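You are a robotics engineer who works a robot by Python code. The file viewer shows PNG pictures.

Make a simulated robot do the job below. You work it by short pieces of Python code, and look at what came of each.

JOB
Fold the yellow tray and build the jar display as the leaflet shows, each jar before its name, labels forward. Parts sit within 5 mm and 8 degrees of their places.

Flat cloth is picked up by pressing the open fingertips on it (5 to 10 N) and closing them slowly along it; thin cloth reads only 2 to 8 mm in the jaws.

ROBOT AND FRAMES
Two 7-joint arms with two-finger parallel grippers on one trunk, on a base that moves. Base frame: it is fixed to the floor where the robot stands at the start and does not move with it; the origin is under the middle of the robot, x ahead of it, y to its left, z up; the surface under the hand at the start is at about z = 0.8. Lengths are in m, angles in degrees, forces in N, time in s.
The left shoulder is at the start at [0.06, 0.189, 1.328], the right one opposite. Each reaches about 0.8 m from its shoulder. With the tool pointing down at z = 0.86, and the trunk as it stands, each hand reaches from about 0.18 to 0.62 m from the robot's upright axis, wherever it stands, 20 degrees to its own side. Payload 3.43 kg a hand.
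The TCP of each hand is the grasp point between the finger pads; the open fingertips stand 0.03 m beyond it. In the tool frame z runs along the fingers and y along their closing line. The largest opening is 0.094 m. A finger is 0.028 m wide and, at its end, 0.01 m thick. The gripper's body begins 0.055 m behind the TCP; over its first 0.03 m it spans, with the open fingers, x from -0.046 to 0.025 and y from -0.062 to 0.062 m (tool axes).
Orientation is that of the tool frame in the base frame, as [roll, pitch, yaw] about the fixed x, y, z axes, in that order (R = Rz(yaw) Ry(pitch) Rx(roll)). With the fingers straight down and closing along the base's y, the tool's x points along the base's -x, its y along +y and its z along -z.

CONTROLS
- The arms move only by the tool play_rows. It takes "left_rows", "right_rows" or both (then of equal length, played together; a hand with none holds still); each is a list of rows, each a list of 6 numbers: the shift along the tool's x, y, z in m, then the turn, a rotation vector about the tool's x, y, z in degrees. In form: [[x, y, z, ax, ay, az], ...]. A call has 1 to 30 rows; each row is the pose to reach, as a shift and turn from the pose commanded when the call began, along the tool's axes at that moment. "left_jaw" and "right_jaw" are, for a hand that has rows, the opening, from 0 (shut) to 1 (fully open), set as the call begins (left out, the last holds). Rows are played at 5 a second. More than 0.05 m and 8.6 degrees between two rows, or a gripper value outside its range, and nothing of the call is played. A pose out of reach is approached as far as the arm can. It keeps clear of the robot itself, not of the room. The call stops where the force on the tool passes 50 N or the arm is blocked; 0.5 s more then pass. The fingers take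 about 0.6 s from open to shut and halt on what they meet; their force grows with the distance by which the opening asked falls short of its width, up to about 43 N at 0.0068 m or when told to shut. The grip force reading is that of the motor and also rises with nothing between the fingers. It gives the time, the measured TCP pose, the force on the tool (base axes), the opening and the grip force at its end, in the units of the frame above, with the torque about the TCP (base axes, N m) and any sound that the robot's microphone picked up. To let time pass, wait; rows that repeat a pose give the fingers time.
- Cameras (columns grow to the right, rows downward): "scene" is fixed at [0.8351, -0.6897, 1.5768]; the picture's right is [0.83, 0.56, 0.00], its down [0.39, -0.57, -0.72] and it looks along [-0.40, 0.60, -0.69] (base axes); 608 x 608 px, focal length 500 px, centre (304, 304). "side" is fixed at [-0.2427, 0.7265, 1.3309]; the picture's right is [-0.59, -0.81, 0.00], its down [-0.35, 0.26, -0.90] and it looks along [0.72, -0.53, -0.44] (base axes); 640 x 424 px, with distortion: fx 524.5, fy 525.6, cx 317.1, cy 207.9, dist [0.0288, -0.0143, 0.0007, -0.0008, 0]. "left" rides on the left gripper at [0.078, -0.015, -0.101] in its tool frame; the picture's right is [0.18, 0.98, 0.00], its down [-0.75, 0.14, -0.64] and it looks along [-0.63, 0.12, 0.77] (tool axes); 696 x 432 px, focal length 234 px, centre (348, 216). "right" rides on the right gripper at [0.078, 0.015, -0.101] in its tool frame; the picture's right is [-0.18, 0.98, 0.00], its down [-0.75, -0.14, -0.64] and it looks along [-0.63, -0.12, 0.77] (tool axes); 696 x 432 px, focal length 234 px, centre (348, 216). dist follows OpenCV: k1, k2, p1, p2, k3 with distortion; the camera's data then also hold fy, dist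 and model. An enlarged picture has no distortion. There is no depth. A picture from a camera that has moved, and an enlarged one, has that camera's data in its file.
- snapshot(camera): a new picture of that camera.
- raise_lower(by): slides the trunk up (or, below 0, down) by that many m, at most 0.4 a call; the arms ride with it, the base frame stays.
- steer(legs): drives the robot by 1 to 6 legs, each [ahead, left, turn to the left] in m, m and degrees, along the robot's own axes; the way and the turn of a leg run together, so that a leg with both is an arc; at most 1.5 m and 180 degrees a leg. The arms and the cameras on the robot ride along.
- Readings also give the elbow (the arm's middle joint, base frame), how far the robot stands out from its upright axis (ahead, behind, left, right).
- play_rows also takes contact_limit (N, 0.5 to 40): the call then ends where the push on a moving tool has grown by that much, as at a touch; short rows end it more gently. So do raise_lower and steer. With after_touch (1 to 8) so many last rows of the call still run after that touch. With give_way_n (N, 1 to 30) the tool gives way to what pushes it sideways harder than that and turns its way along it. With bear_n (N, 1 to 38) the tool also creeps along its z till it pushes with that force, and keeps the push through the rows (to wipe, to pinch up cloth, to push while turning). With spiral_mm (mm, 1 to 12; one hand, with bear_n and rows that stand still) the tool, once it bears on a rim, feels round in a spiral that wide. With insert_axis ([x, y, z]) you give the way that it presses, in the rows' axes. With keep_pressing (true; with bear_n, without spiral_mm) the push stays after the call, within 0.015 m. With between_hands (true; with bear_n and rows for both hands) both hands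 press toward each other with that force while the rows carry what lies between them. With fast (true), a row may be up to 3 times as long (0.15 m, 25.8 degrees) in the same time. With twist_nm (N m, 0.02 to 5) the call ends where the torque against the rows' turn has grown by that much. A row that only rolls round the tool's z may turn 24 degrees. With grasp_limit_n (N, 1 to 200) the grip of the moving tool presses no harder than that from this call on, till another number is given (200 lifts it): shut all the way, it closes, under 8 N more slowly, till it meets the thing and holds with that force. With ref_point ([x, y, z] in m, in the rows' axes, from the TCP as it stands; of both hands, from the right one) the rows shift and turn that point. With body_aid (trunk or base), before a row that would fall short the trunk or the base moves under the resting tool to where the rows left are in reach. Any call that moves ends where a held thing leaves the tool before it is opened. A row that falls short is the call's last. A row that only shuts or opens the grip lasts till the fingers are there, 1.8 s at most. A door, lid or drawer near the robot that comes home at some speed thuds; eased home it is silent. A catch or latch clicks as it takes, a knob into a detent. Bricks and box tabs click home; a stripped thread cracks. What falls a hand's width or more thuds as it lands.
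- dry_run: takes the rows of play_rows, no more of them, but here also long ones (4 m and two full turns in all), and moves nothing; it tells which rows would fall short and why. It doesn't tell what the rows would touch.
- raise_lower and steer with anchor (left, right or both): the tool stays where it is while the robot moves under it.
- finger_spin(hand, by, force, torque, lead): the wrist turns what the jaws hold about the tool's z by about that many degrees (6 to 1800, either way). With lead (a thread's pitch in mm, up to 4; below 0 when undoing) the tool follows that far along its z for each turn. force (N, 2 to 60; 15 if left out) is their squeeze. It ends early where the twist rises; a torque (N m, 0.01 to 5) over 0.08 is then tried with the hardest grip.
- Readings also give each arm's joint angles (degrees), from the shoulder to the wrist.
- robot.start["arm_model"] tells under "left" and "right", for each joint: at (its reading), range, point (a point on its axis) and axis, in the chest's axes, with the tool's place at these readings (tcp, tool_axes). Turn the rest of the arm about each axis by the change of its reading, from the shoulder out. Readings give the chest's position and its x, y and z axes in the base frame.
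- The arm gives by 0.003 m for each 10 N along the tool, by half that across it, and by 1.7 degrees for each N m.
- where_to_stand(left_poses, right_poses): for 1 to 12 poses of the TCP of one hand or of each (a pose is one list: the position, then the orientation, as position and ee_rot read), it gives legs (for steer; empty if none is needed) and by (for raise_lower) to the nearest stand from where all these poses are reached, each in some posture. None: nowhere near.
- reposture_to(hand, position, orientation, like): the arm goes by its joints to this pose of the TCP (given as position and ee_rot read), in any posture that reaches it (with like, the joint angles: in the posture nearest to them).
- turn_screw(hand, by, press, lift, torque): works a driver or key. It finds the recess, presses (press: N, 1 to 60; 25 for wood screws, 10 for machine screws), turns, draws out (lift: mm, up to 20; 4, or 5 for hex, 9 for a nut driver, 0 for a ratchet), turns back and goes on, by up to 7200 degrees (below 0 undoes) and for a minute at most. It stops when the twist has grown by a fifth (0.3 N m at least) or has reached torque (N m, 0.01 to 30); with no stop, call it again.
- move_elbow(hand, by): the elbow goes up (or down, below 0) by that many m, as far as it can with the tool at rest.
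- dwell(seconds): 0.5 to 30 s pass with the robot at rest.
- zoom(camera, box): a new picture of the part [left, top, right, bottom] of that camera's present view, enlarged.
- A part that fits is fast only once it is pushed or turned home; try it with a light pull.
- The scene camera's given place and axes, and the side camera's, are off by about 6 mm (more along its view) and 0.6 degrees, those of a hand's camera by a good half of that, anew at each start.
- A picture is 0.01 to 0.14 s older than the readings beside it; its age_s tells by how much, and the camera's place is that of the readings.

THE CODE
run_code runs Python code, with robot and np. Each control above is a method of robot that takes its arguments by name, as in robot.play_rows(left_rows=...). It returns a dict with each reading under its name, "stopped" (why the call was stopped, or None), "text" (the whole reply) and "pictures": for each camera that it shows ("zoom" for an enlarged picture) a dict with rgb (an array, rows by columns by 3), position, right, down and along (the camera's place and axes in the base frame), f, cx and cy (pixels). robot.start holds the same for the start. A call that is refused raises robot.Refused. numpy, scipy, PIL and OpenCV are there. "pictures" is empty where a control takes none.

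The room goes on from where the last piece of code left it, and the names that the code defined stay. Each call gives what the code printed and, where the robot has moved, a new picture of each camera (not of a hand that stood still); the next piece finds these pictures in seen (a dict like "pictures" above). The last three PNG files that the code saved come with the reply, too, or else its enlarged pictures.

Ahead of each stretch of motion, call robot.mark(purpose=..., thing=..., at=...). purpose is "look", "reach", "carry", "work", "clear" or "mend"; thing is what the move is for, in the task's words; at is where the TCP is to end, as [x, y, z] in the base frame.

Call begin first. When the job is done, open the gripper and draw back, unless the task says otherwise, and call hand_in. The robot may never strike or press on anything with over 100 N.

Request:
begin()

```text
The code runs in /workdir/runs/start0.
t: 0.0
left_position: [0.234, 0.502, 1.1492]
left_ee_rot: [-179.9, 0.0, 180.0]
left_wrist_force: [-0.7, 0.2, -0.5]
left_ft_torque: [0.02, 0.05, -0.01]
left_opening: 0.0938
left_finger_force: 0.0
left_joint angles: [61.1, 22.5, 19.0, 108.5, 0.0, 30.0, -61.1]
left_elbow: [0.1544, 0.3591, 1.5717]
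right_position: [0.3259, -0.4268, 1.1112]
right_ee_rot: [180.0, -0.1, 180.0]
right_wrist_force: [0.2, 1.0, 0.1]
right_ft_torque: [0.0, -0.03, -0.01]
right_opening: 0.0939
right_finger_force: 0.1
right_joint angles: [42.0, 23.7, 27.6, 103.2, 0.0, 25.5, -42.0]
right_elbow: [0.2163, -0.3297, 1.5462]
trunk travel left (down, up): [-0.9, 0.09]
robot x, y, heading: [-0.0027, 0.0019, 0.1]
stands out: [0.381, 0.23, 0.564, 0.49]
chest position: [0.0014, 0.0006, 1.3273]
chest axes: [[1.0, 0.0, -0.0009], [0.0, 1.0, -0.0002], [0.0009, 0.0002, 1.0]]
at 0 s; pictures: scene, right, left, side
```

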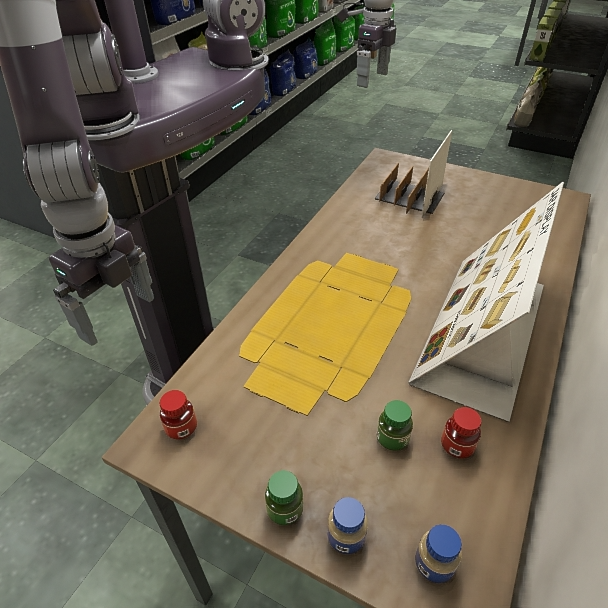

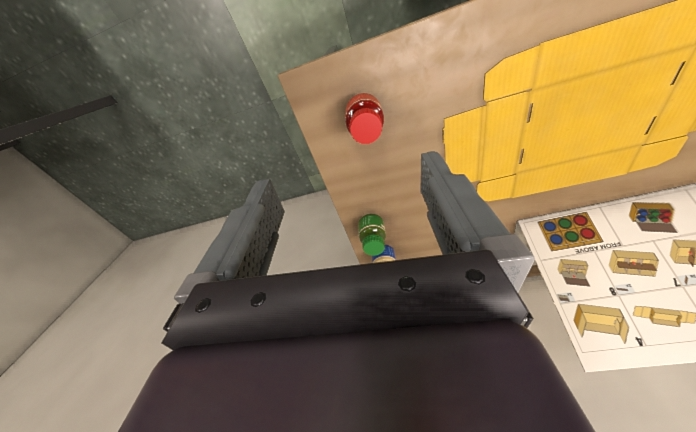

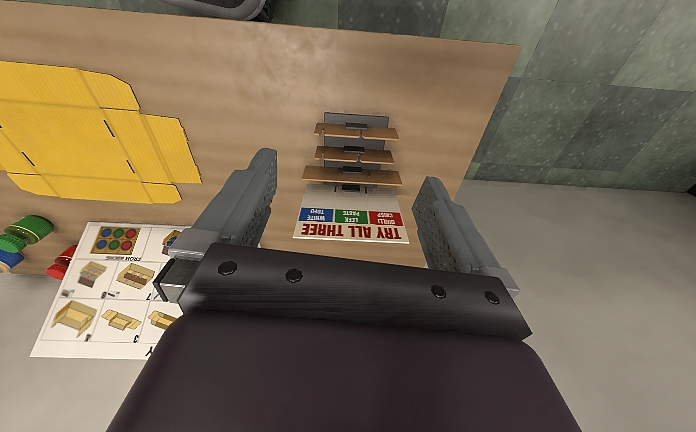

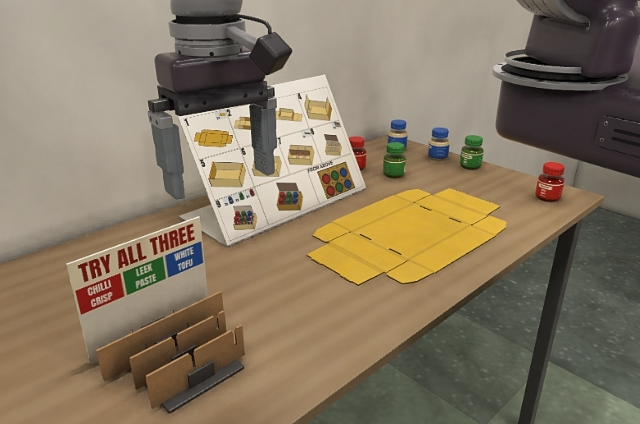

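```python
from PIL import Image
import cv2, os
print(robot.start.keys())
print(robot.start['arm_model'])
def sv(p,name,s=1):
    im=Image.fromarray(p['rgb'])
    if s!=1: im=im.resize((int(im.width*s),int(im.height*s)),Image.LANCZOS)
    im.save(name)
z=robot.zoom(camera='side',box=[170,65,380,250]); p=z['pictures']['zoom']; print(p['rgb'].shape, {k:v for k,v in p.items() if k!='rgb'}); sv(p,'a.png')
z=robot.zoom(camera='scene',box=[400,175,600,400]); p=z['pictures']['zoom']; sv(p,'b.png')
z=robot.zoom(camera='right',box=[505,175,696,380]); p=z['pictures']['zoom']; Image.fromarray(p['rgb'][::-1,::-1]).save('c.png')
```

```text
dict_keys(['stopped', 'text', 't', 'left_position', 'left_ee_rot', 'left_wrist_force', 'left_ft_torque', 'left_opening', 'left_finger_force', 'left_joint angles', 'left_elbow', 'right_position', 'right_ee_rot', 'right_wrist_force', 'right_ft_torque', 'right_opening', 'right_finger_force', 'right_joint angles', 'right_elbow', 'trunk travel left (down, up)', 'robot x, y, heading', 'stands out', 'chest position', 'chest axes', 'pictures', 'arm_model'])
{'left': {'at': [61.09, 22.49, 19.01, 108.46, -0.01, 30.03, -61.08], 'range': [[-129.0, 129.0], [-18.0, 155.0], [-26.0, 95.0], [2.0, 147.0], [-164.0, 164.0], [-115.0, 55.0], [-172.0, 172.0]], 'point': [[0.059, 0.1886, -0.0995], [0.0589, 0.1886, 0.0005], [0.0881, 0.2417, 0.1472], [0.1514, 0.3565, 0.2432], [0.187, 0.4207, 0.1857], [0.2316, 0.5013, 0.0265], [0.2317, 0.5013, -0.0435]], 'axis': [[-0.0009, -0.0002, 1.0], [-0.8753, 0.4835, -0.0006], [-0.8753, 0.4835, -0.0006], [-0.8753, 0.4835, -0.0006], [-0.2427, -0.4383, 0.8654], [-0.8753, 0.4836, -0.0006], [-0.0008, -0.0003, 1.0]], 'slides': [False, False, False, False, False, False, False], 'tcp': [0.2318, 0.5014, -0.1785], 'tool_axes': [[-1.0, 0.0, -0.0008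], [0.0, 1.0, 0.0003], [0.0008, 0.0003, -1.0]]}, 'right': {'at': [42.05, 23.68, 27.61, 103.18, -0.02, 25.49, -42.04], 'range': [[-129.0, 129.0], [-18.0, 155.0], [-26.0, 95.0], [2.0, 147.0], [-164.0, 164.0], [-115.0, 55.0], [-172.0, 172.0]], 'point': [[0.059, -0.1891, -0.0996], [0.0589, -0.1891, 0.0004], [0.1061, -0.2318, 0.1458], [0.2141, -0.3293, 0.2181], [0.2651, -0.3753, 0.155], [0.3241, -0.4283, -0.0109], [0.3242, -0.4284, -0.0809]], 'axis': [[0.0009, 0.0002, -1.0], [0.6698, 0.7426, 0.0007], [0.6698, 0.7426, 0.0007], [0.6698, 0.7426, 0.0007], [0.3208, -0.2885, -0.9021], [0.6695, 0.7428, 0.0005], [0.0012, -0.0004, -1.0]], 'slides': [False, False, False, False, False, False, False], 'tcp': [0.3244, -0.4284, -0.2159], 'tool_axes': [[-1.0, -0.0002, -0.0012], [-0.0002, 1.0, -0.0004], [0.0012, -0.0004, -1.0]]}}
(422, 640, 3) {'position': array([-0.2427,  0.7265,  1.3309]), 'right': array([-0.5925, -0.8055,  0.    ]), 'down': array([-0.3519,  0.2589, -0.8995]), 'along': array([ 0.7246, -0.533 , -0.4369]), 'f': 1201.5, 'cx': 415.8, 'cy': 326.1, 'age_s': 0.125}
at 0 s; pictures: a.png, b.png, c.png
```

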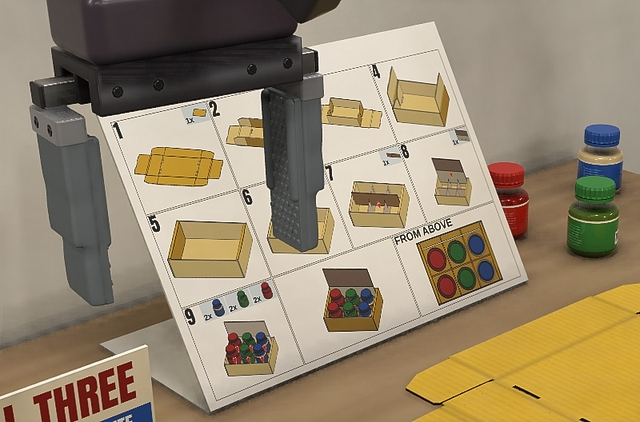

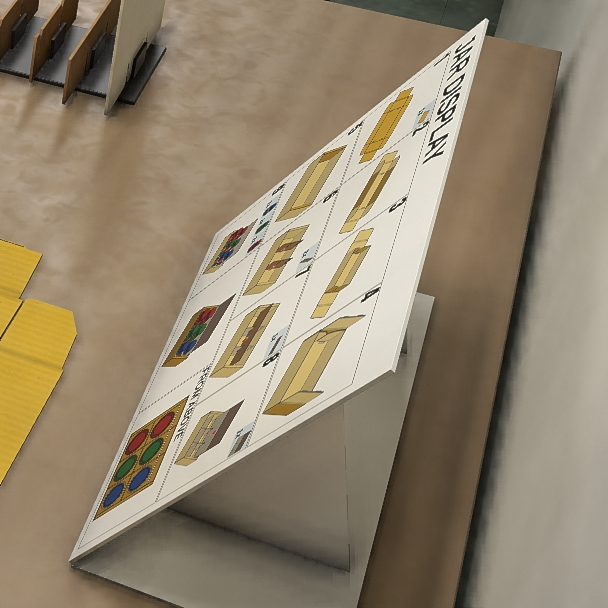

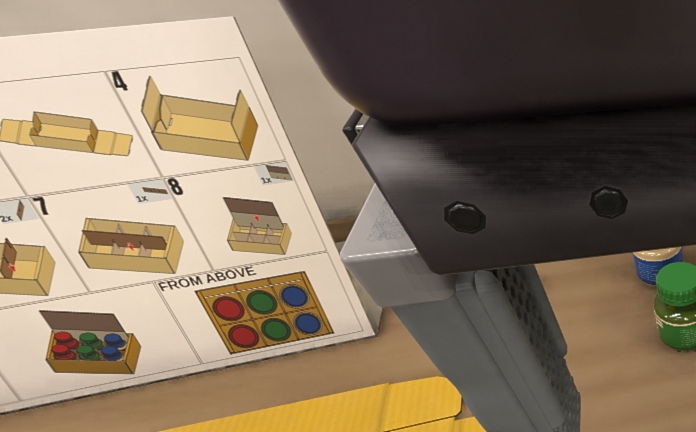

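```python
def zm(cam,box,name=None,flip=False,s=1):
    p=robot.zoom(camera=cam,box=list(map(int,box)))['pictures']['zoom']
    if name:
        im=Image.fromarray(p['rgb'][::-1,::-1] if flip else p['rgb'])
        if s!=1: im=im.resize((int(im.width*s),int(im.height*s)),Image.LANCZOS)
        im.save(name)
    return p
p=zm('side',[180,95,285,165],'a.png',s=1.6)
p=zm('side',[255,80,360,150],'b.png',s=1.6)
p=zm('side',[195,150,300,220],'c.png',s=1.6)
```

```text
at 0 s; pictures: a.png, b.png, c.png
```

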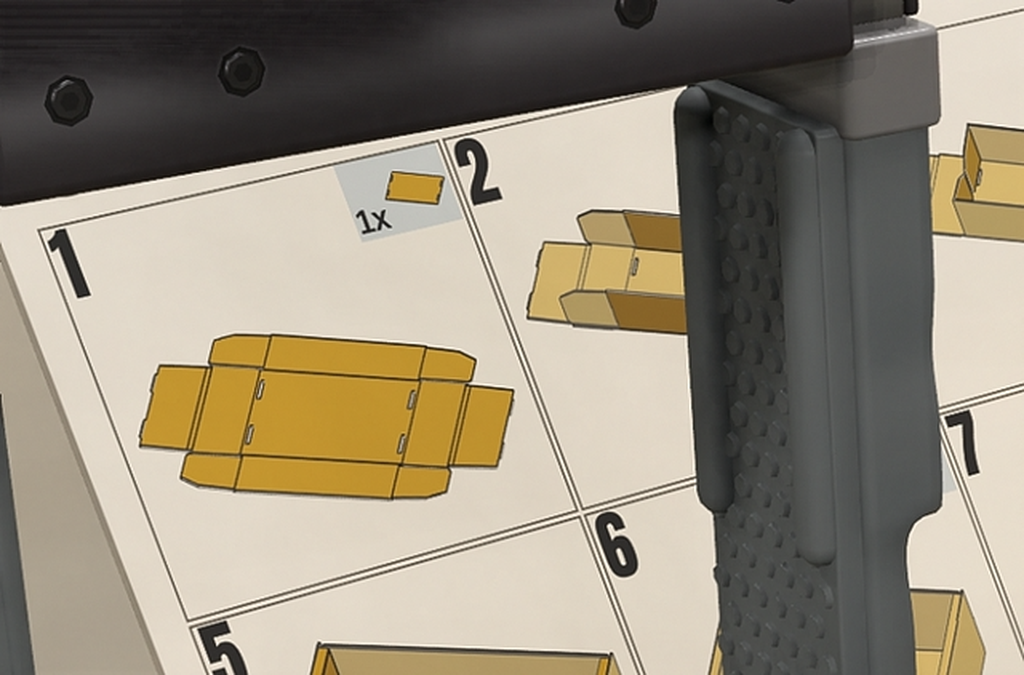

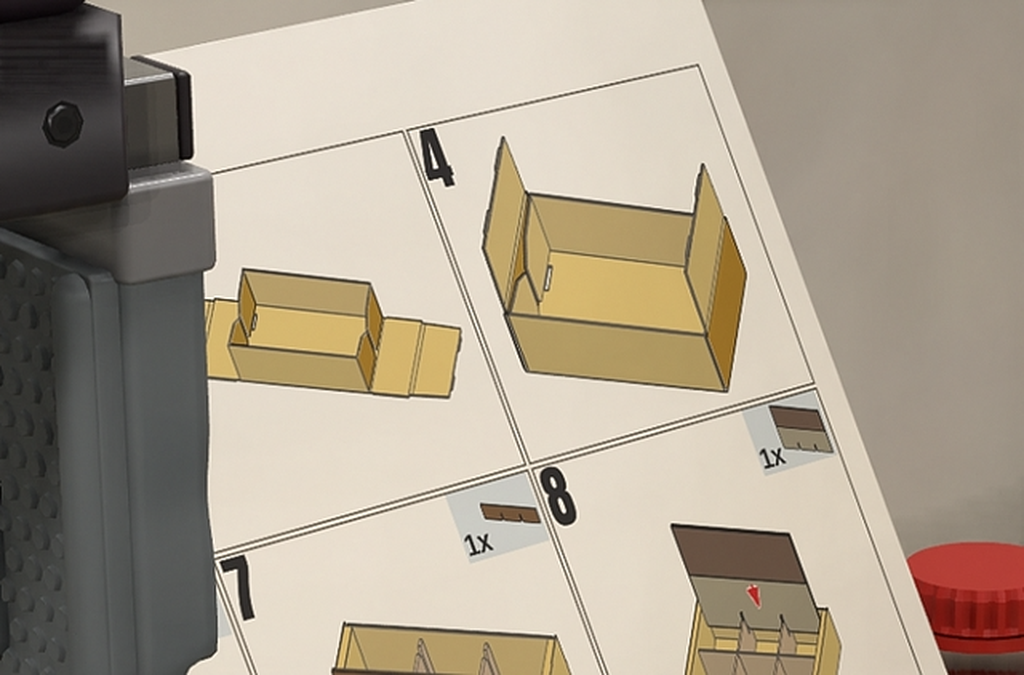

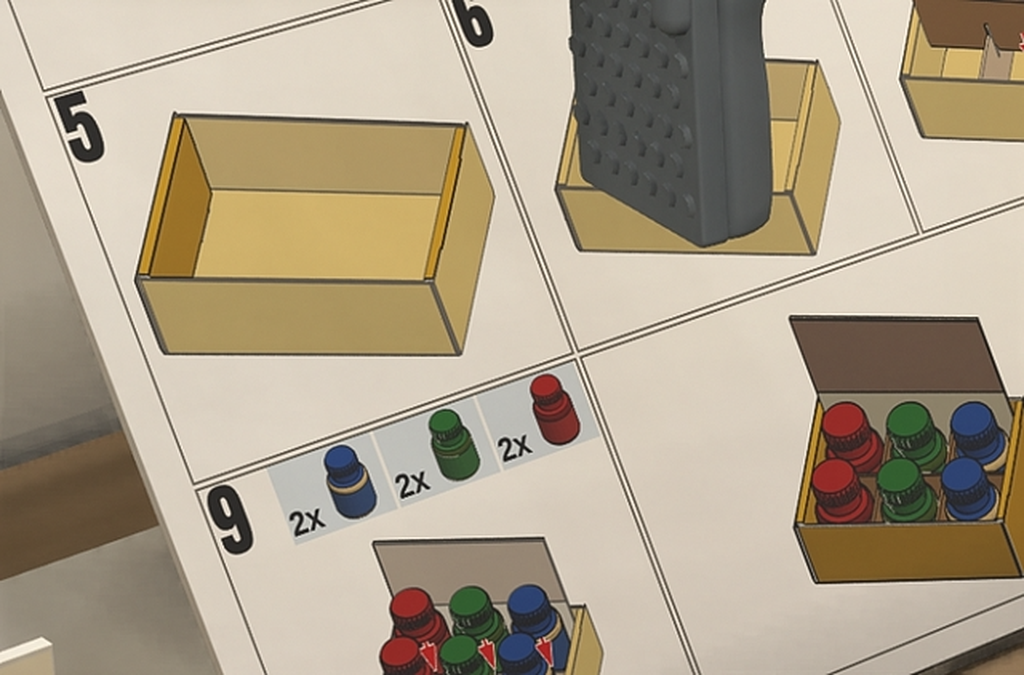

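```python
p=zm('side',[270,125,375,195],'a.png',s=1.6)
p=zm('side',[265,155,370,225],'b.png',s=1.6)
p=zm('side',[205,180,310,250],'c.png',s=1.6)
```

```text
at 0 s; pictures: a.png, b.png, c.png
```

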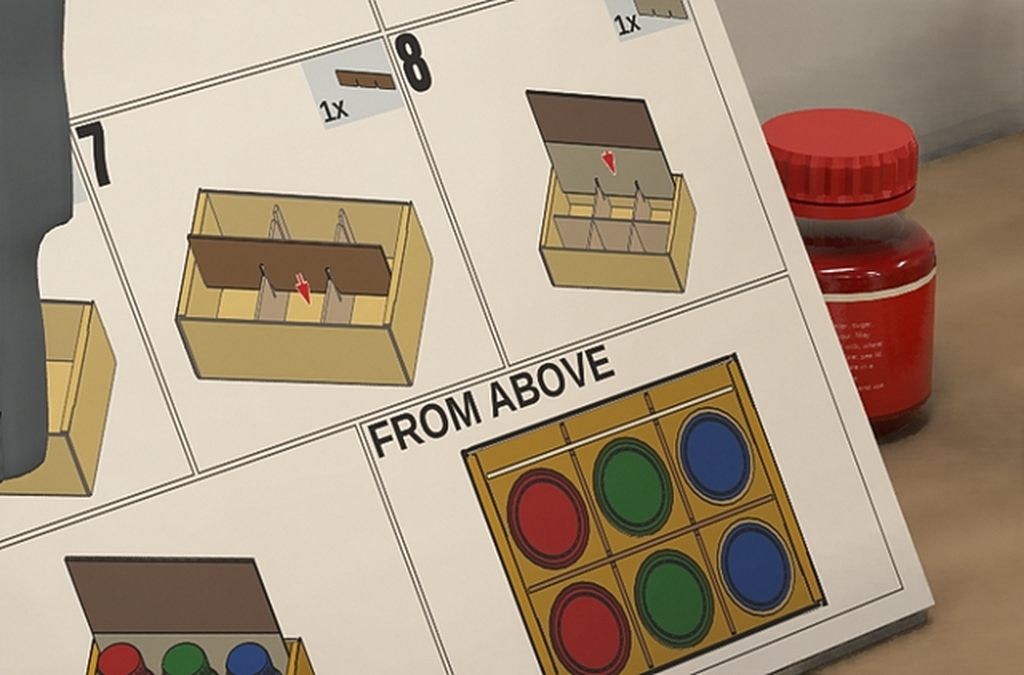

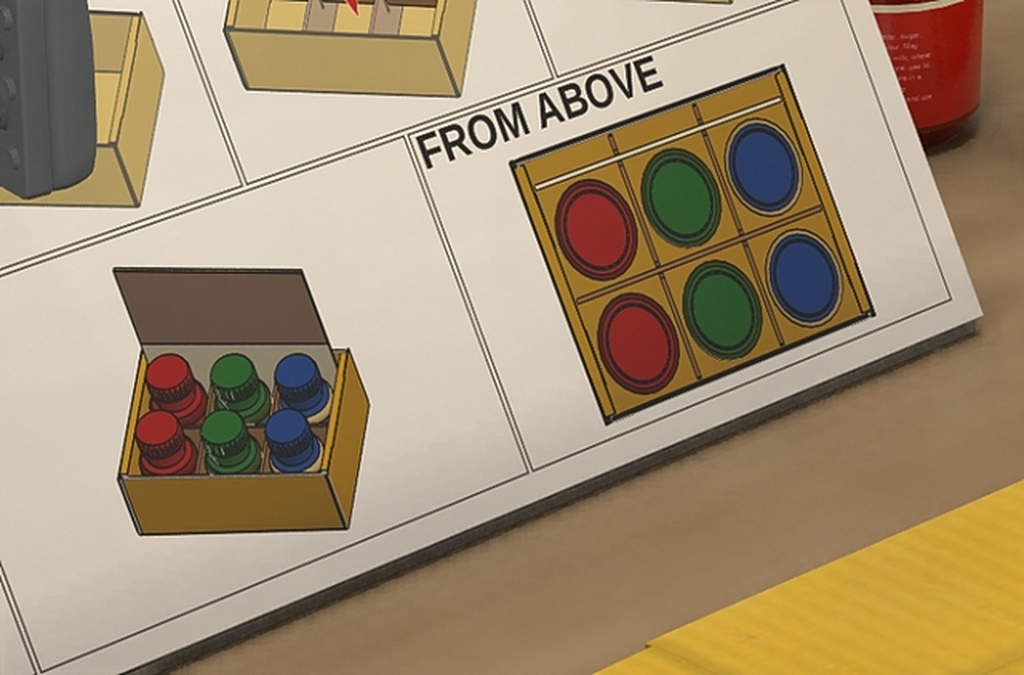

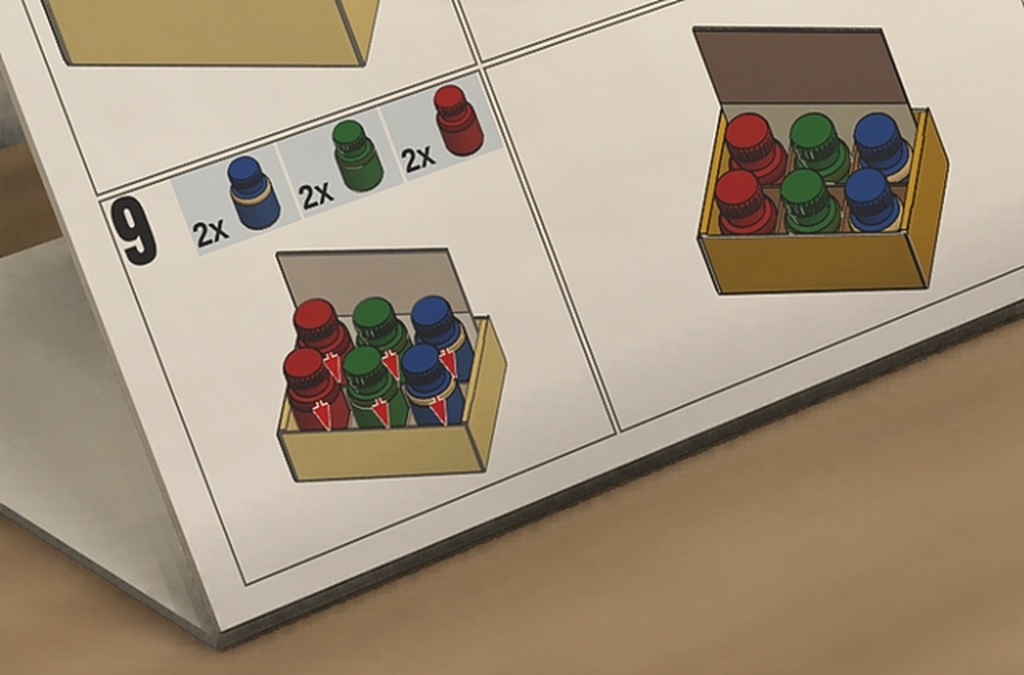

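```python
p=zm('side',[55,215,265,420],'a.png',s=2)
p=zm('scene',[230,240,420,430],'b.png',s=1.7)
p=zm('left',[280,100,430,255],'c.png',flip=True,s=2)
```

```text
at 0 s; pictures: a.png, b.png, c.png
```

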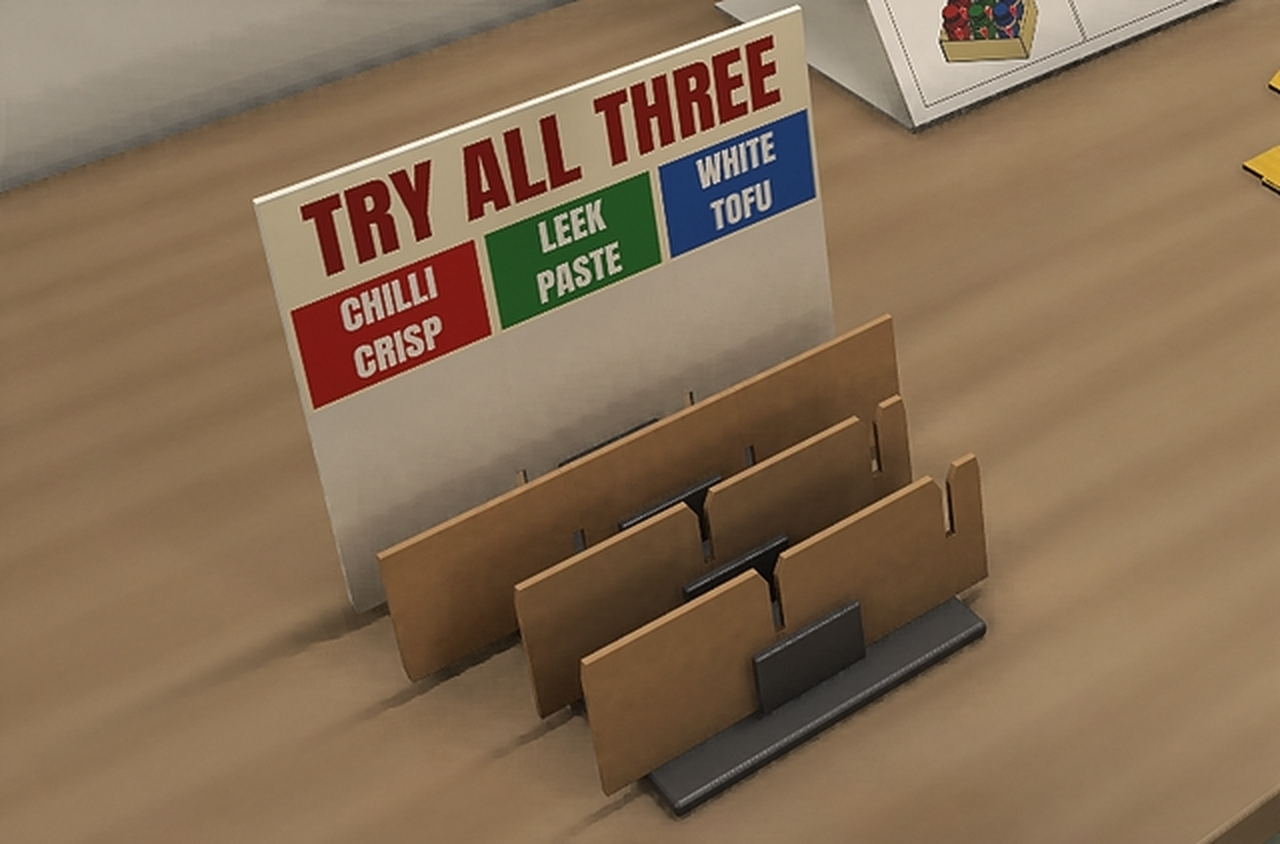

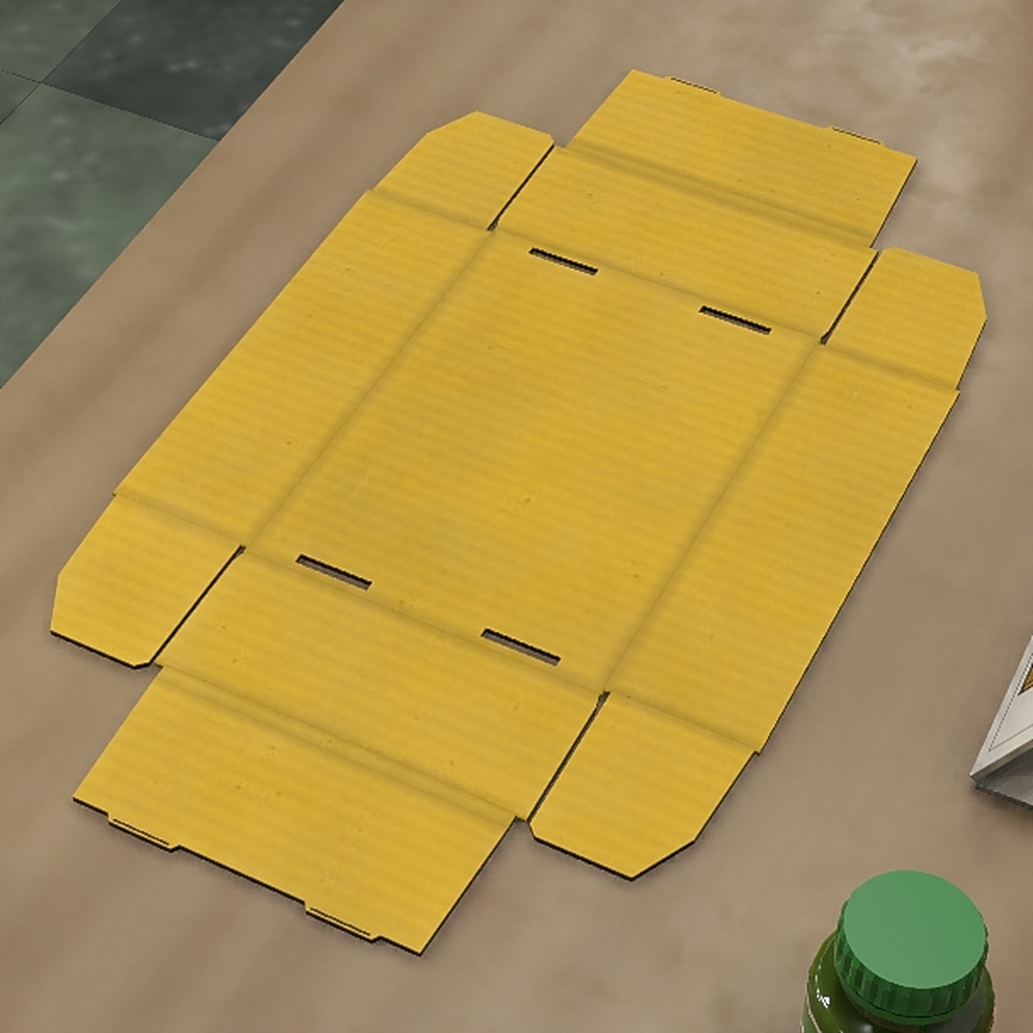

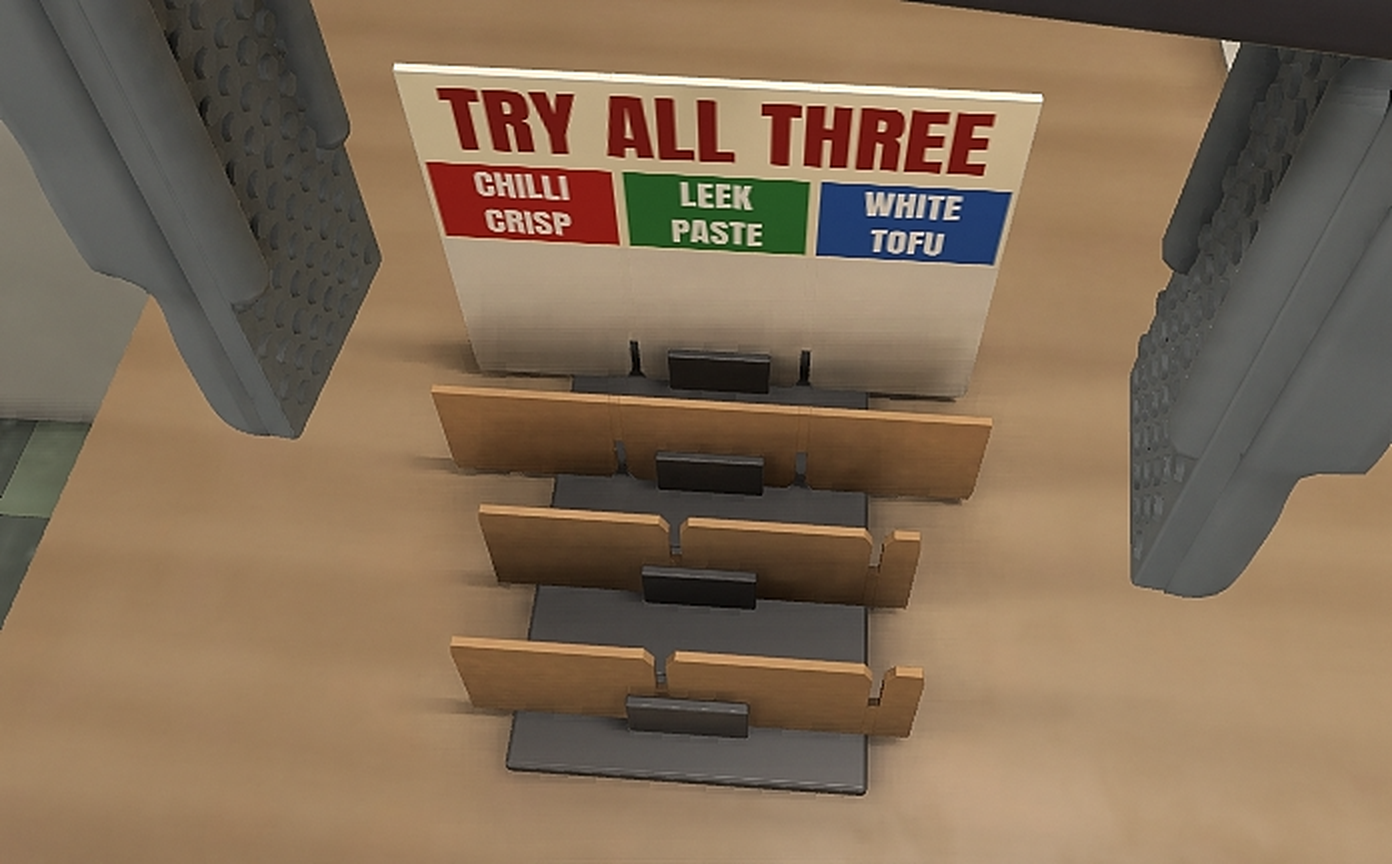

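```python
from scipy.spatial.transform import Rotation as Rot
def ray(p,u,v):
    if 'dist' in p and p.get('dist') is not None:
        K=np.array([[p['f'],0,p['cx']],[0,p.get('fy',p['f']),p['cy']],[0,0,1]])
        x,y=cv2.undistortPoints(np.array([[[u,v]]],float),K,np.array(p['dist'],float))[0,0]
    else:
        x=(u-p['cx'])/p['f']; y=(v-p['cy'])/p.get('fy',p['f'])
    d=x*np.array(p['right'])+y*np.array(p['down'])+np.array(p['along'])
    return np.array(p['position'],float), d/np.linalg.norm(d)
def onz(p,u,v,z):
    o,d=ray(p,u,v); return o+d*(z-o[2])/d[2]
def proj(p,P):
    P=np.atleast_2d(P)-np.array(p['position'])
    zc=P@np.array(p['along'])
    return np.c_[p['cx']+p['f']*(P@np.array(p['right']))/zc, p['cy']+p.get('fy',p['f'])*(P@np.array(p['down']))/zc]
def tri(obs):
    A=np.zeros((3,3));b=np.zeros(3);rs=[]
    for p,u,v in obs:
        o,d=ray(p,u,v); M=np.eye(3)-np.outer(d,d); A+=M; b+=M@o; rs.append((o,M))
    X=np.linalg.solve(A,b)
    return X,[round(float(np.linalg.norm(M@(X-o)))*1000,1) for o,M in rs]
np.set_printoptions(precision=4,suppress=True,linewidth=150)
pS=zm('scene',[230,240,420,430],'a.png',s=2)
pD=zm('side',[300,170,515,300],'b.png',s=2)
pR=zm('right',[435,0,696,210],'c.png',s=2)
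pL=zm('left',[0,50,210,215])
for p in (pS,pD,pR,pL): print(p['rgb'].shape,{k:v for k,v in p.items() if k!='rgb'})
```

```text
(608, 608, 3) {'position': array([ 0.8351, -0.6897,  1.5768]), 'right': array([0.8281, 0.5605, 0.    ]), 'down': array([ 0.3886, -0.5741, -0.7207]), 'along': array([-0.404 ,  0.5968, -0.6933]), 'f': 1601.2, 'cx': 236.8, 'cy': 204.8, 'age_s': 0.117}
(422, 640, 3) {'position': array([-0.2427,  0.7265,  1.3309]), 'right': array([-0.5925, -0.8055,  0.    ]), 'down': array([-0.3519,  0.2589, -0.8995]), 'along': array([ 0.7246, -0.533 , -0.4369]), 'f': 1565.8, 'cx': 50.9, 'cy': 130.6, 'age_s': 0.125}
(432, 696, 3) {'position': array([ 0.2495, -0.413 ,  1.2126]), 'right': array([ 0.1838,  0.9829, -0.0016]), 'down': array([ 0.7539, -0.14  ,  0.6419]), 'along': array([ 0.6307, -0.1191, -0.7668]), 'f': 481.2, 'cx': -19.9, 'cy': 444.3, 'age_s': 0.126}
(432, 696, 3) {'position': array([0.1554, 0.4873, 1.2506]), 'right': array([-0.1844,  0.9828,  0.0014]), 'down': array([0.7536, 0.1405, 0.6422]), 'along': array([ 0.6311,  0.1194, -0.7666]), 'f': 612.4, 'cx': 911.1, 'cy': 434.6, 'age_s': 0.123}
at 0 s; pictures: a.png, b.png, c.png
```

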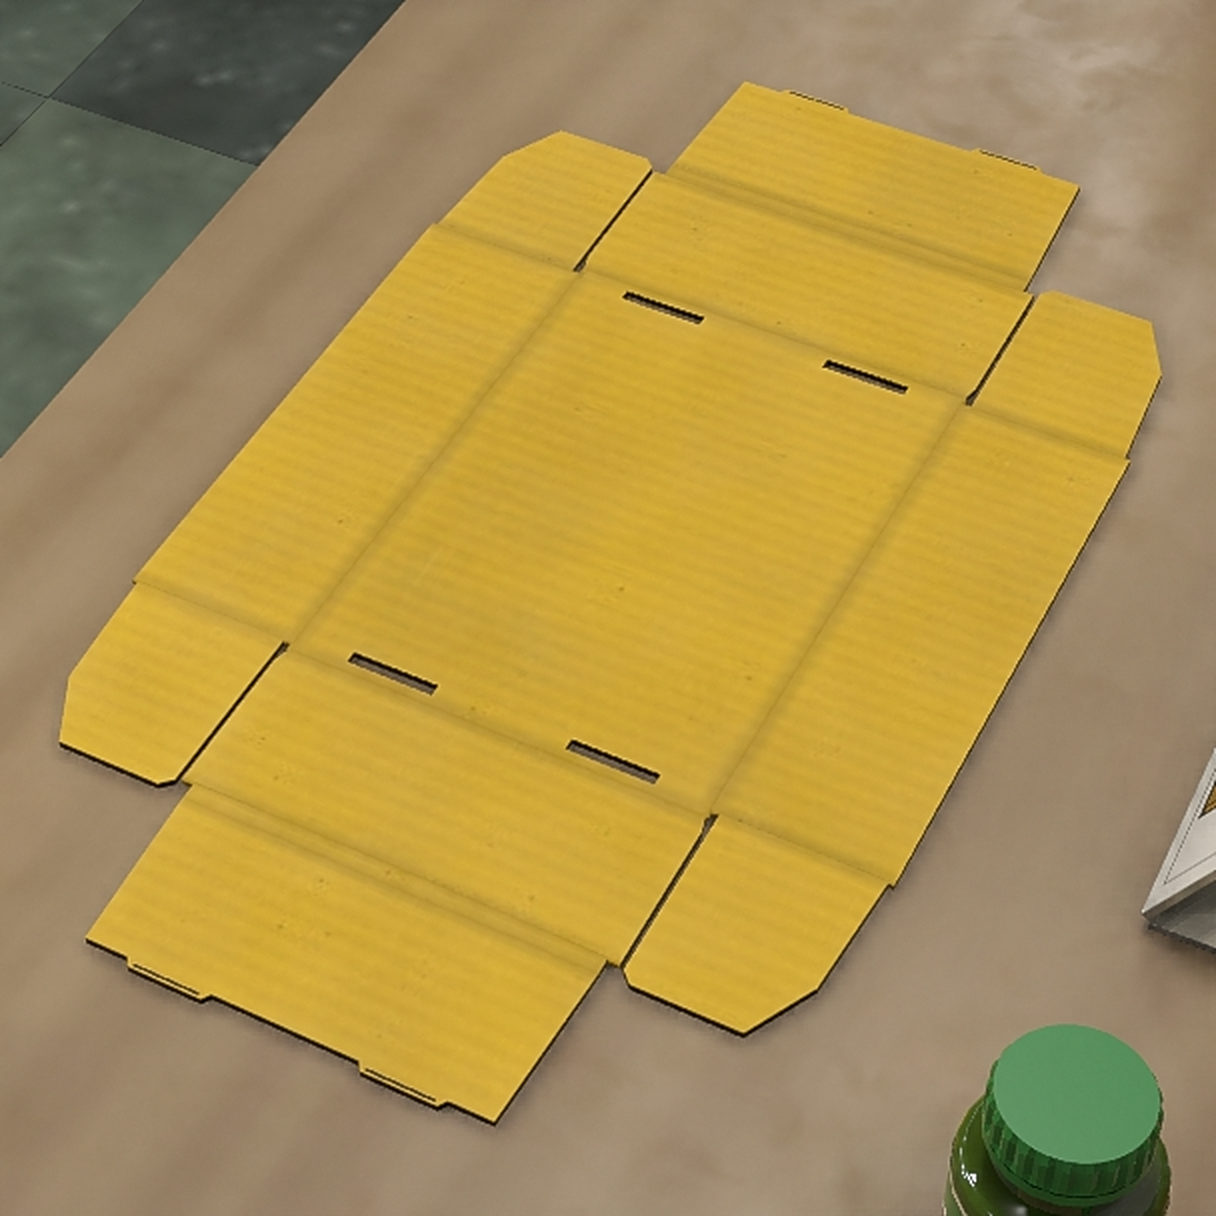

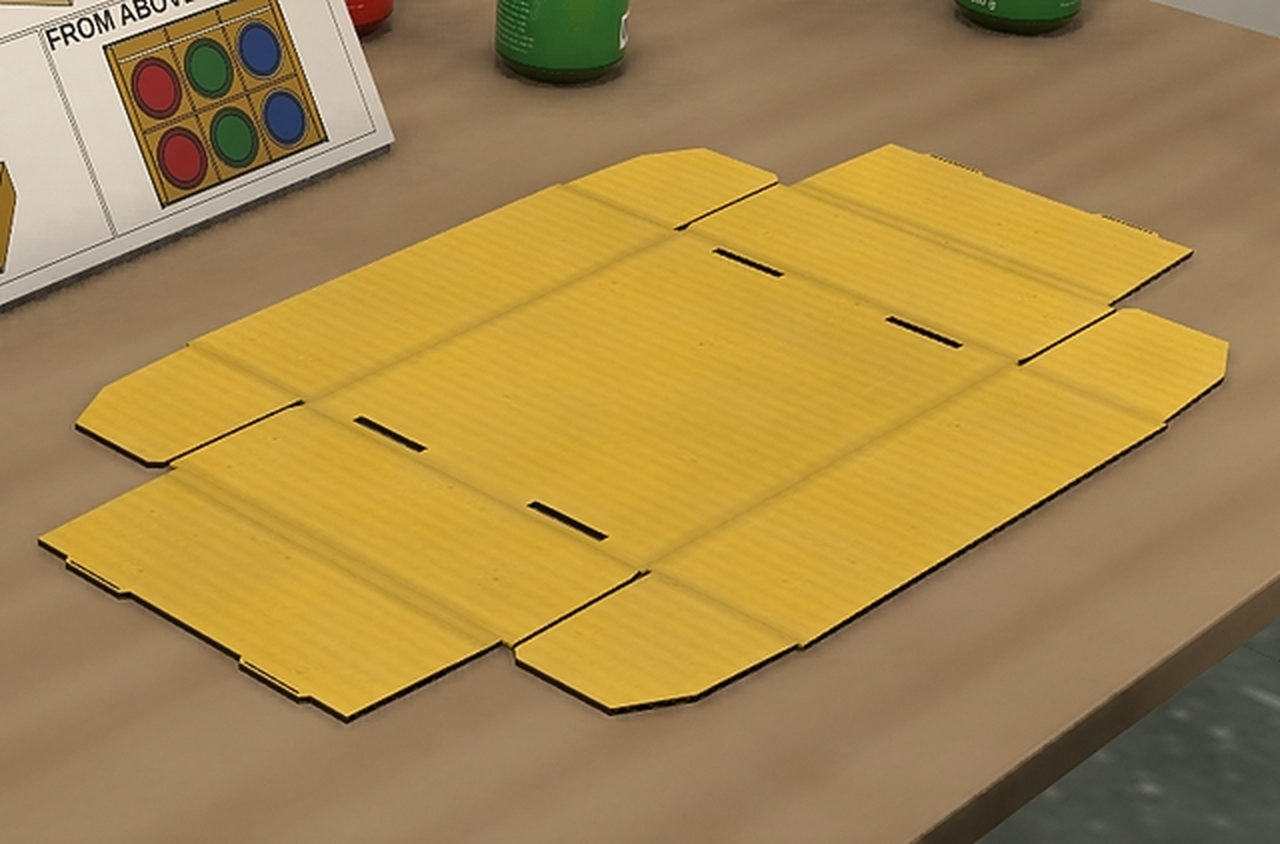

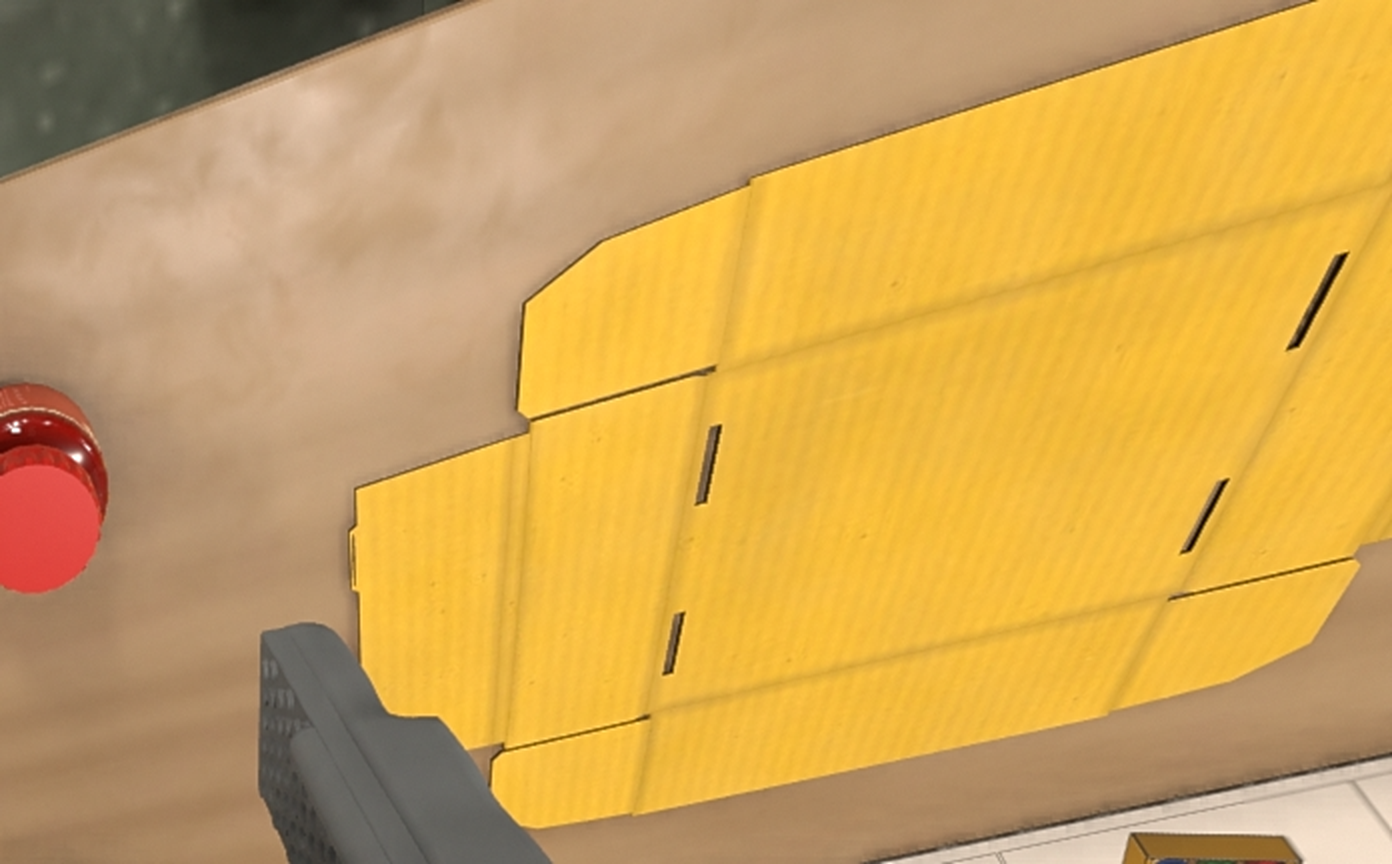

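```python
Image.fromarray(pL['rgb']).resize((1392,864),Image.LANCZOS).save('a.png')
S=dict(bNR=(286,644),bNL=(580,269),bFL=(970,403),bFR=(713,817),wNR=(134,581),wNL=(433,224),wFL=(1130,461),wFR=(894,887),fRN=(86,939),fRF=(496,1121),fLN=(744,82),fLF=(1079,185),sRN=(393,673),sRF=(613,761),sLN=(663,307),sLF=(866,376))
D=dict(bFL=(302,402),bFR=(680,228),bNR=(1021,362),bNL=(646,572),wFL=(187,344),wFR=(560,184),wNR=(1166,426),wNL=(803,647),fLF=(38,540),fLN=(347,716),fRF=(891,144),fRN=(1193,251),sLF=(390,433),sLN=(567,521),sRF=(748,262),sRN=(924,332))
Rr=dict(bNR=(713,370),bFR=(647,717),bFL=(1172,598),wNR=(751,179),wFR=(634,815),wFL=(1108,713),fRN=(356,489),sRN=(709,464),sRF=(674,643),sLN=(1318,301),sLF=(1205,516))
for k in S:
    obs=[(pS,S[k][0]/2,S[k][1]/2),(pD,D[k][0]/2,D[k][1]/2)]
    a=tri(obs)
    if k in Rr: obs.append((pR,Rr[k][0]/2,Rr[k][1]/2))
    print(k,a,tri(obs), [onz(*o,0.803)[:2] for o in obs])
```

```text
bNR (array([ 0.3843, -0.146 ,  0.794 ]), [7.1, 7.1]) (array([ 0.385 , -0.1448,  0.7955]), [6.0, 8.4, 3.3]) [array([ 0.3953, -0.1483]), array([ 0.3685, -0.136 ]), array([ 0.3849, -0.1464])]
bNL (array([0.3639, 0.066 , 0.7918]), [6.0, 6.0]) (array([0.3639, 0.066 , 0.7918]), [6.0, 6.0]) [array([0.3749, 0.0595]), array([0.3459, 0.0771])]
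bFL (array([0.519 , 0.082 , 0.7929]), [4.7, 4.7]) (array([0.5197, 0.083 , 0.7957]), [3.3, 7.0, 4.9]) [array([0.5259, 0.0763]), array([0.4993, 0.093 ]), array([0.5195, 0.0809])]
bFR (array([ 0.5394, -0.1302,  0.7947]), [5.6, 5.6]) (array([ 0.5409, -0.13  ,  0.7968]), [4.1, 7.5, 3.8]) [array([ 0.5466, -0.1321]), array([ 0.5218, -0.119 ]), array([ 0.5408, -0.1311])]
wNR (array([ 0.3238, -0.1502,  0.7922]), [7.3, 7.3]) (array([ 0.3241, -0.1487,  0.7934]), [6.4, 8.3, 2.9]) [array([ 0.3371, -0.154 ]), array([ 0.3075, -0.1381]), array([ 0.324 , -0.1518])]
wNL (array([0.3033, 0.0579, 0.7908]), [6.0, 6.0]) (array([0.3033, 0.0579, 0.7908]), [6.0, 6.0]) [array([0.3161, 0.0502]), array([0.286 , 0.0697])]
wFL (array([0.579 , 0.0873, 0.793 ]), [4.3, 4.3]) (array([0.5797, 0.088 , 0.7957]), [2.8, 6.5, 4.7]) [array([0.5848, 0.0815]), array([0.5585, 0.0985]), array([0.5789, 0.0858])]
wFR (array([ 0.5995, -0.1223,  0.7944]), [5.2, 5.2]) (array([ 0.601 , -0.1221,  0.797 ]), [3.5, 7.5, 4.5]) [array([ 0.6057, -0.1246]), array([ 0.5803, -0.1101]), array([ 0.6013, -0.1223])]
fRN (array([ 0.4047, -0.2753,  0.7939]), [7.4, 7.4]) (array([ 0.406 , -0.2753,  0.7949]), [6.5, 8.4, 2.3]) [array([ 0.416 , -0.2763]), array([ 0.389 , -0.2643]), array([ 0.4053, -0.277 ])]
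fRF (array([ 0.5444, -0.2605,  0.7953]), [6.5, 6.5]) (array([ 0.5444, -0.2605,  0.7953]), [6.5, 6.5]) [array([ 0.5523, -0.2606]), array([ 0.5277, -0.2497])]
fLN (array([0.3583, 0.1973, 0.7913]), [4.7, 4.7]) (array([0.3583, 0.1973, 0.7913]), [4.7, 4.7]) [array([0.3682, 0.1881]), array([0.3406, 0.207 ])]
fLF (array([0.4975, 0.2131, 0.7921]), [4.1, 4.1]) (array([0.4975, 0.2131, 0.7921]), [4.1, 4.1]) [array([0.5044, 0.2048]), array([0.4775, 0.2225])]
sRN (array([ 0.4213, -0.1368,  0.7941]), [6.6, 6.6]) (array([ 0.422 , -0.1357,  0.7957]), [5.5, 7.9, 3.2]) [array([ 0.4311, -0.1391]), array([ 0.4051, -0.1263]), array([ 0.4214, -0.1374])]
sRF (array([ 0.5014, -0.1285,  0.7947]), [5.8, 5.8]) (array([ 0.5025, -0.128 ,  0.7966]), [4.5, 7.4, 3.5]) [array([ 0.5092, -0.1305]), array([ 0.4846, -0.1178]), array([ 0.5021, -0.1292])]
sLN (array([0.4015, 0.0646, 0.7927]), [5.4, 5.4]) (array([0.4014, 0.0666, 0.7953]), [4.7, 7.0, 4.6]) [array([0.4108, 0.0589]), array([0.3841, 0.0751]), array([0.4011, 0.0644])]
sLF (array([0.4818, 0.0729, 0.7937]), [5.0, 5.0]) (array([0.482 , 0.0743, 0.7962]), [4.0, 6.8, 4.5]) [array([0.4891, 0.068 ]), array([0.4638, 0.0828]), array([0.4816, 0.0727])]
at 0 s; pictures: a.png
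```

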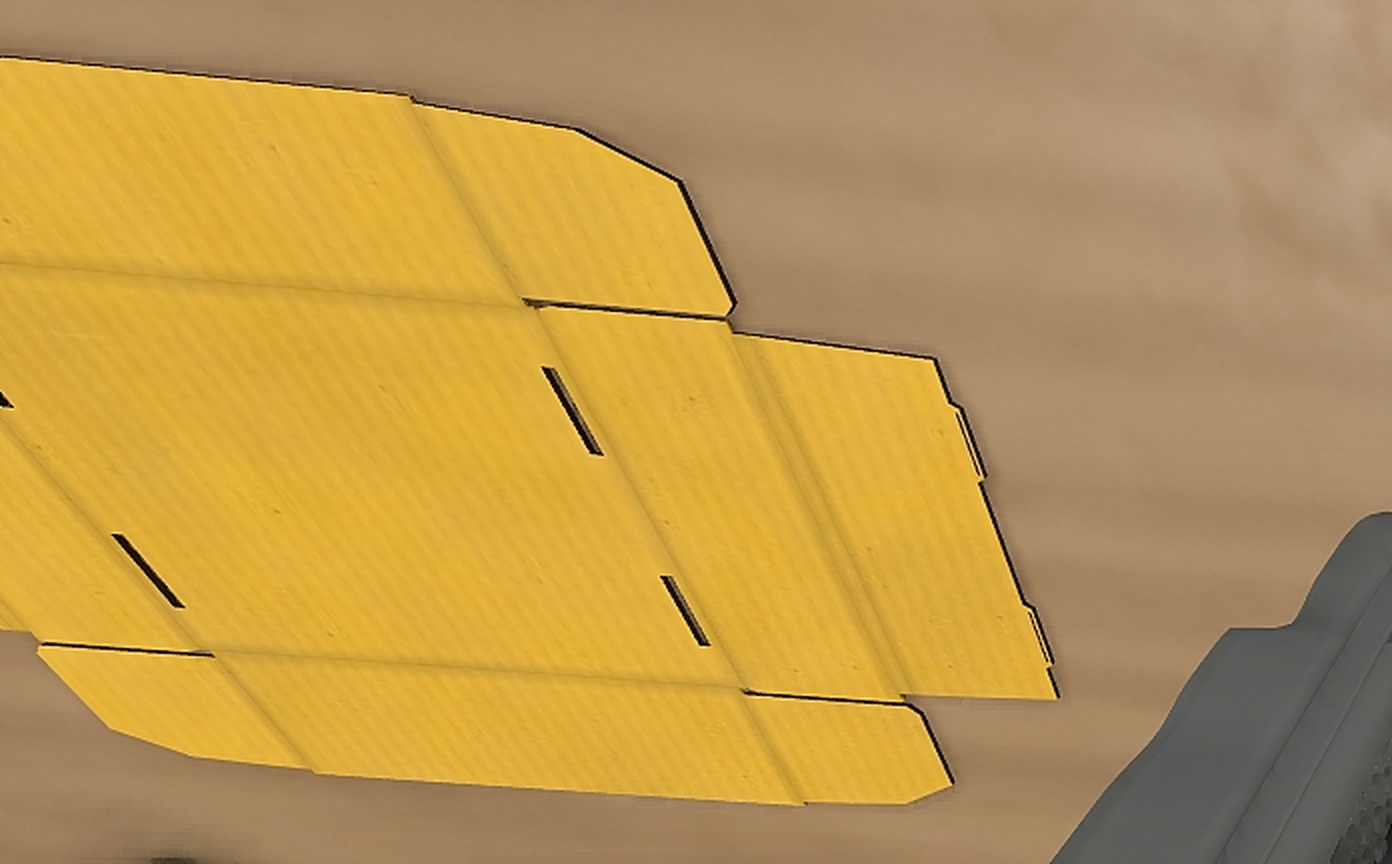

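```python
st=robot.start
def T_of(r,h):
    T=np.eye(4); T[:3,:3]=Rot.from_euler('xyz',r[h+'_ee_rot'],degrees=True).as_matrix(); T[:3,3]=r[h+'_position']; return T
def tipcorners(r,h):
    T=T_of(r,h); o=r[h+'_opening']/2
    return np.array([T[:3,:3]@np.array([x,sy*(o+t),0.03])+T[:3,3] for sy in(-1,1) for t in (0,0.01) for x in(-0.014,0.014)])
def overlay(p,pts,name,s=2,lines=None,flip=False):
    im=cv2.resize(p['rgb'],None,fx=s,fy=s,interpolation=cv2.INTER_CUBIC).copy()
    if pts is not None and len(pts):
        for i,(u,v) in enumerate(proj(p,pts)*s):
            if abs(u)<1e4 and abs(v)<1e4:
                cv2.circle(im,(int(u),int(v)),3,(255,0,255),-1); cv2.putText(im,str(i),(int(u)+4,int(v)-4),0,0.5,(0,255,255),1)
    if lines is not None:
        for a,b in lines:
            q=proj(p,np.array([a,b]))*s
            if np.abs(q).max()<1e4: cv2.line(im,tuple(q[0].astype(int).tolist()),tuple(q[1].astype(int).tolist()),(255,0,255),1,cv2.LINE_AA)
    Image.fromarray(im[::-1,::-1] if flip else im).save(name)
pSr=zm('scene',[45,240,165,360]); overlay(pSr,tipcorners(st,'right'),'a.png')
pSl=zm('scene',[325,0,425,100]); overlay(pSl,tipcorners(st,'left'),'b.png')
pDl=zm('side',[135,90,295,210]); overlay(pDl,tipcorners(st,'left'),'c.png')
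```

```text
at 0 s; pictures: a.png, b.png, c.png
```

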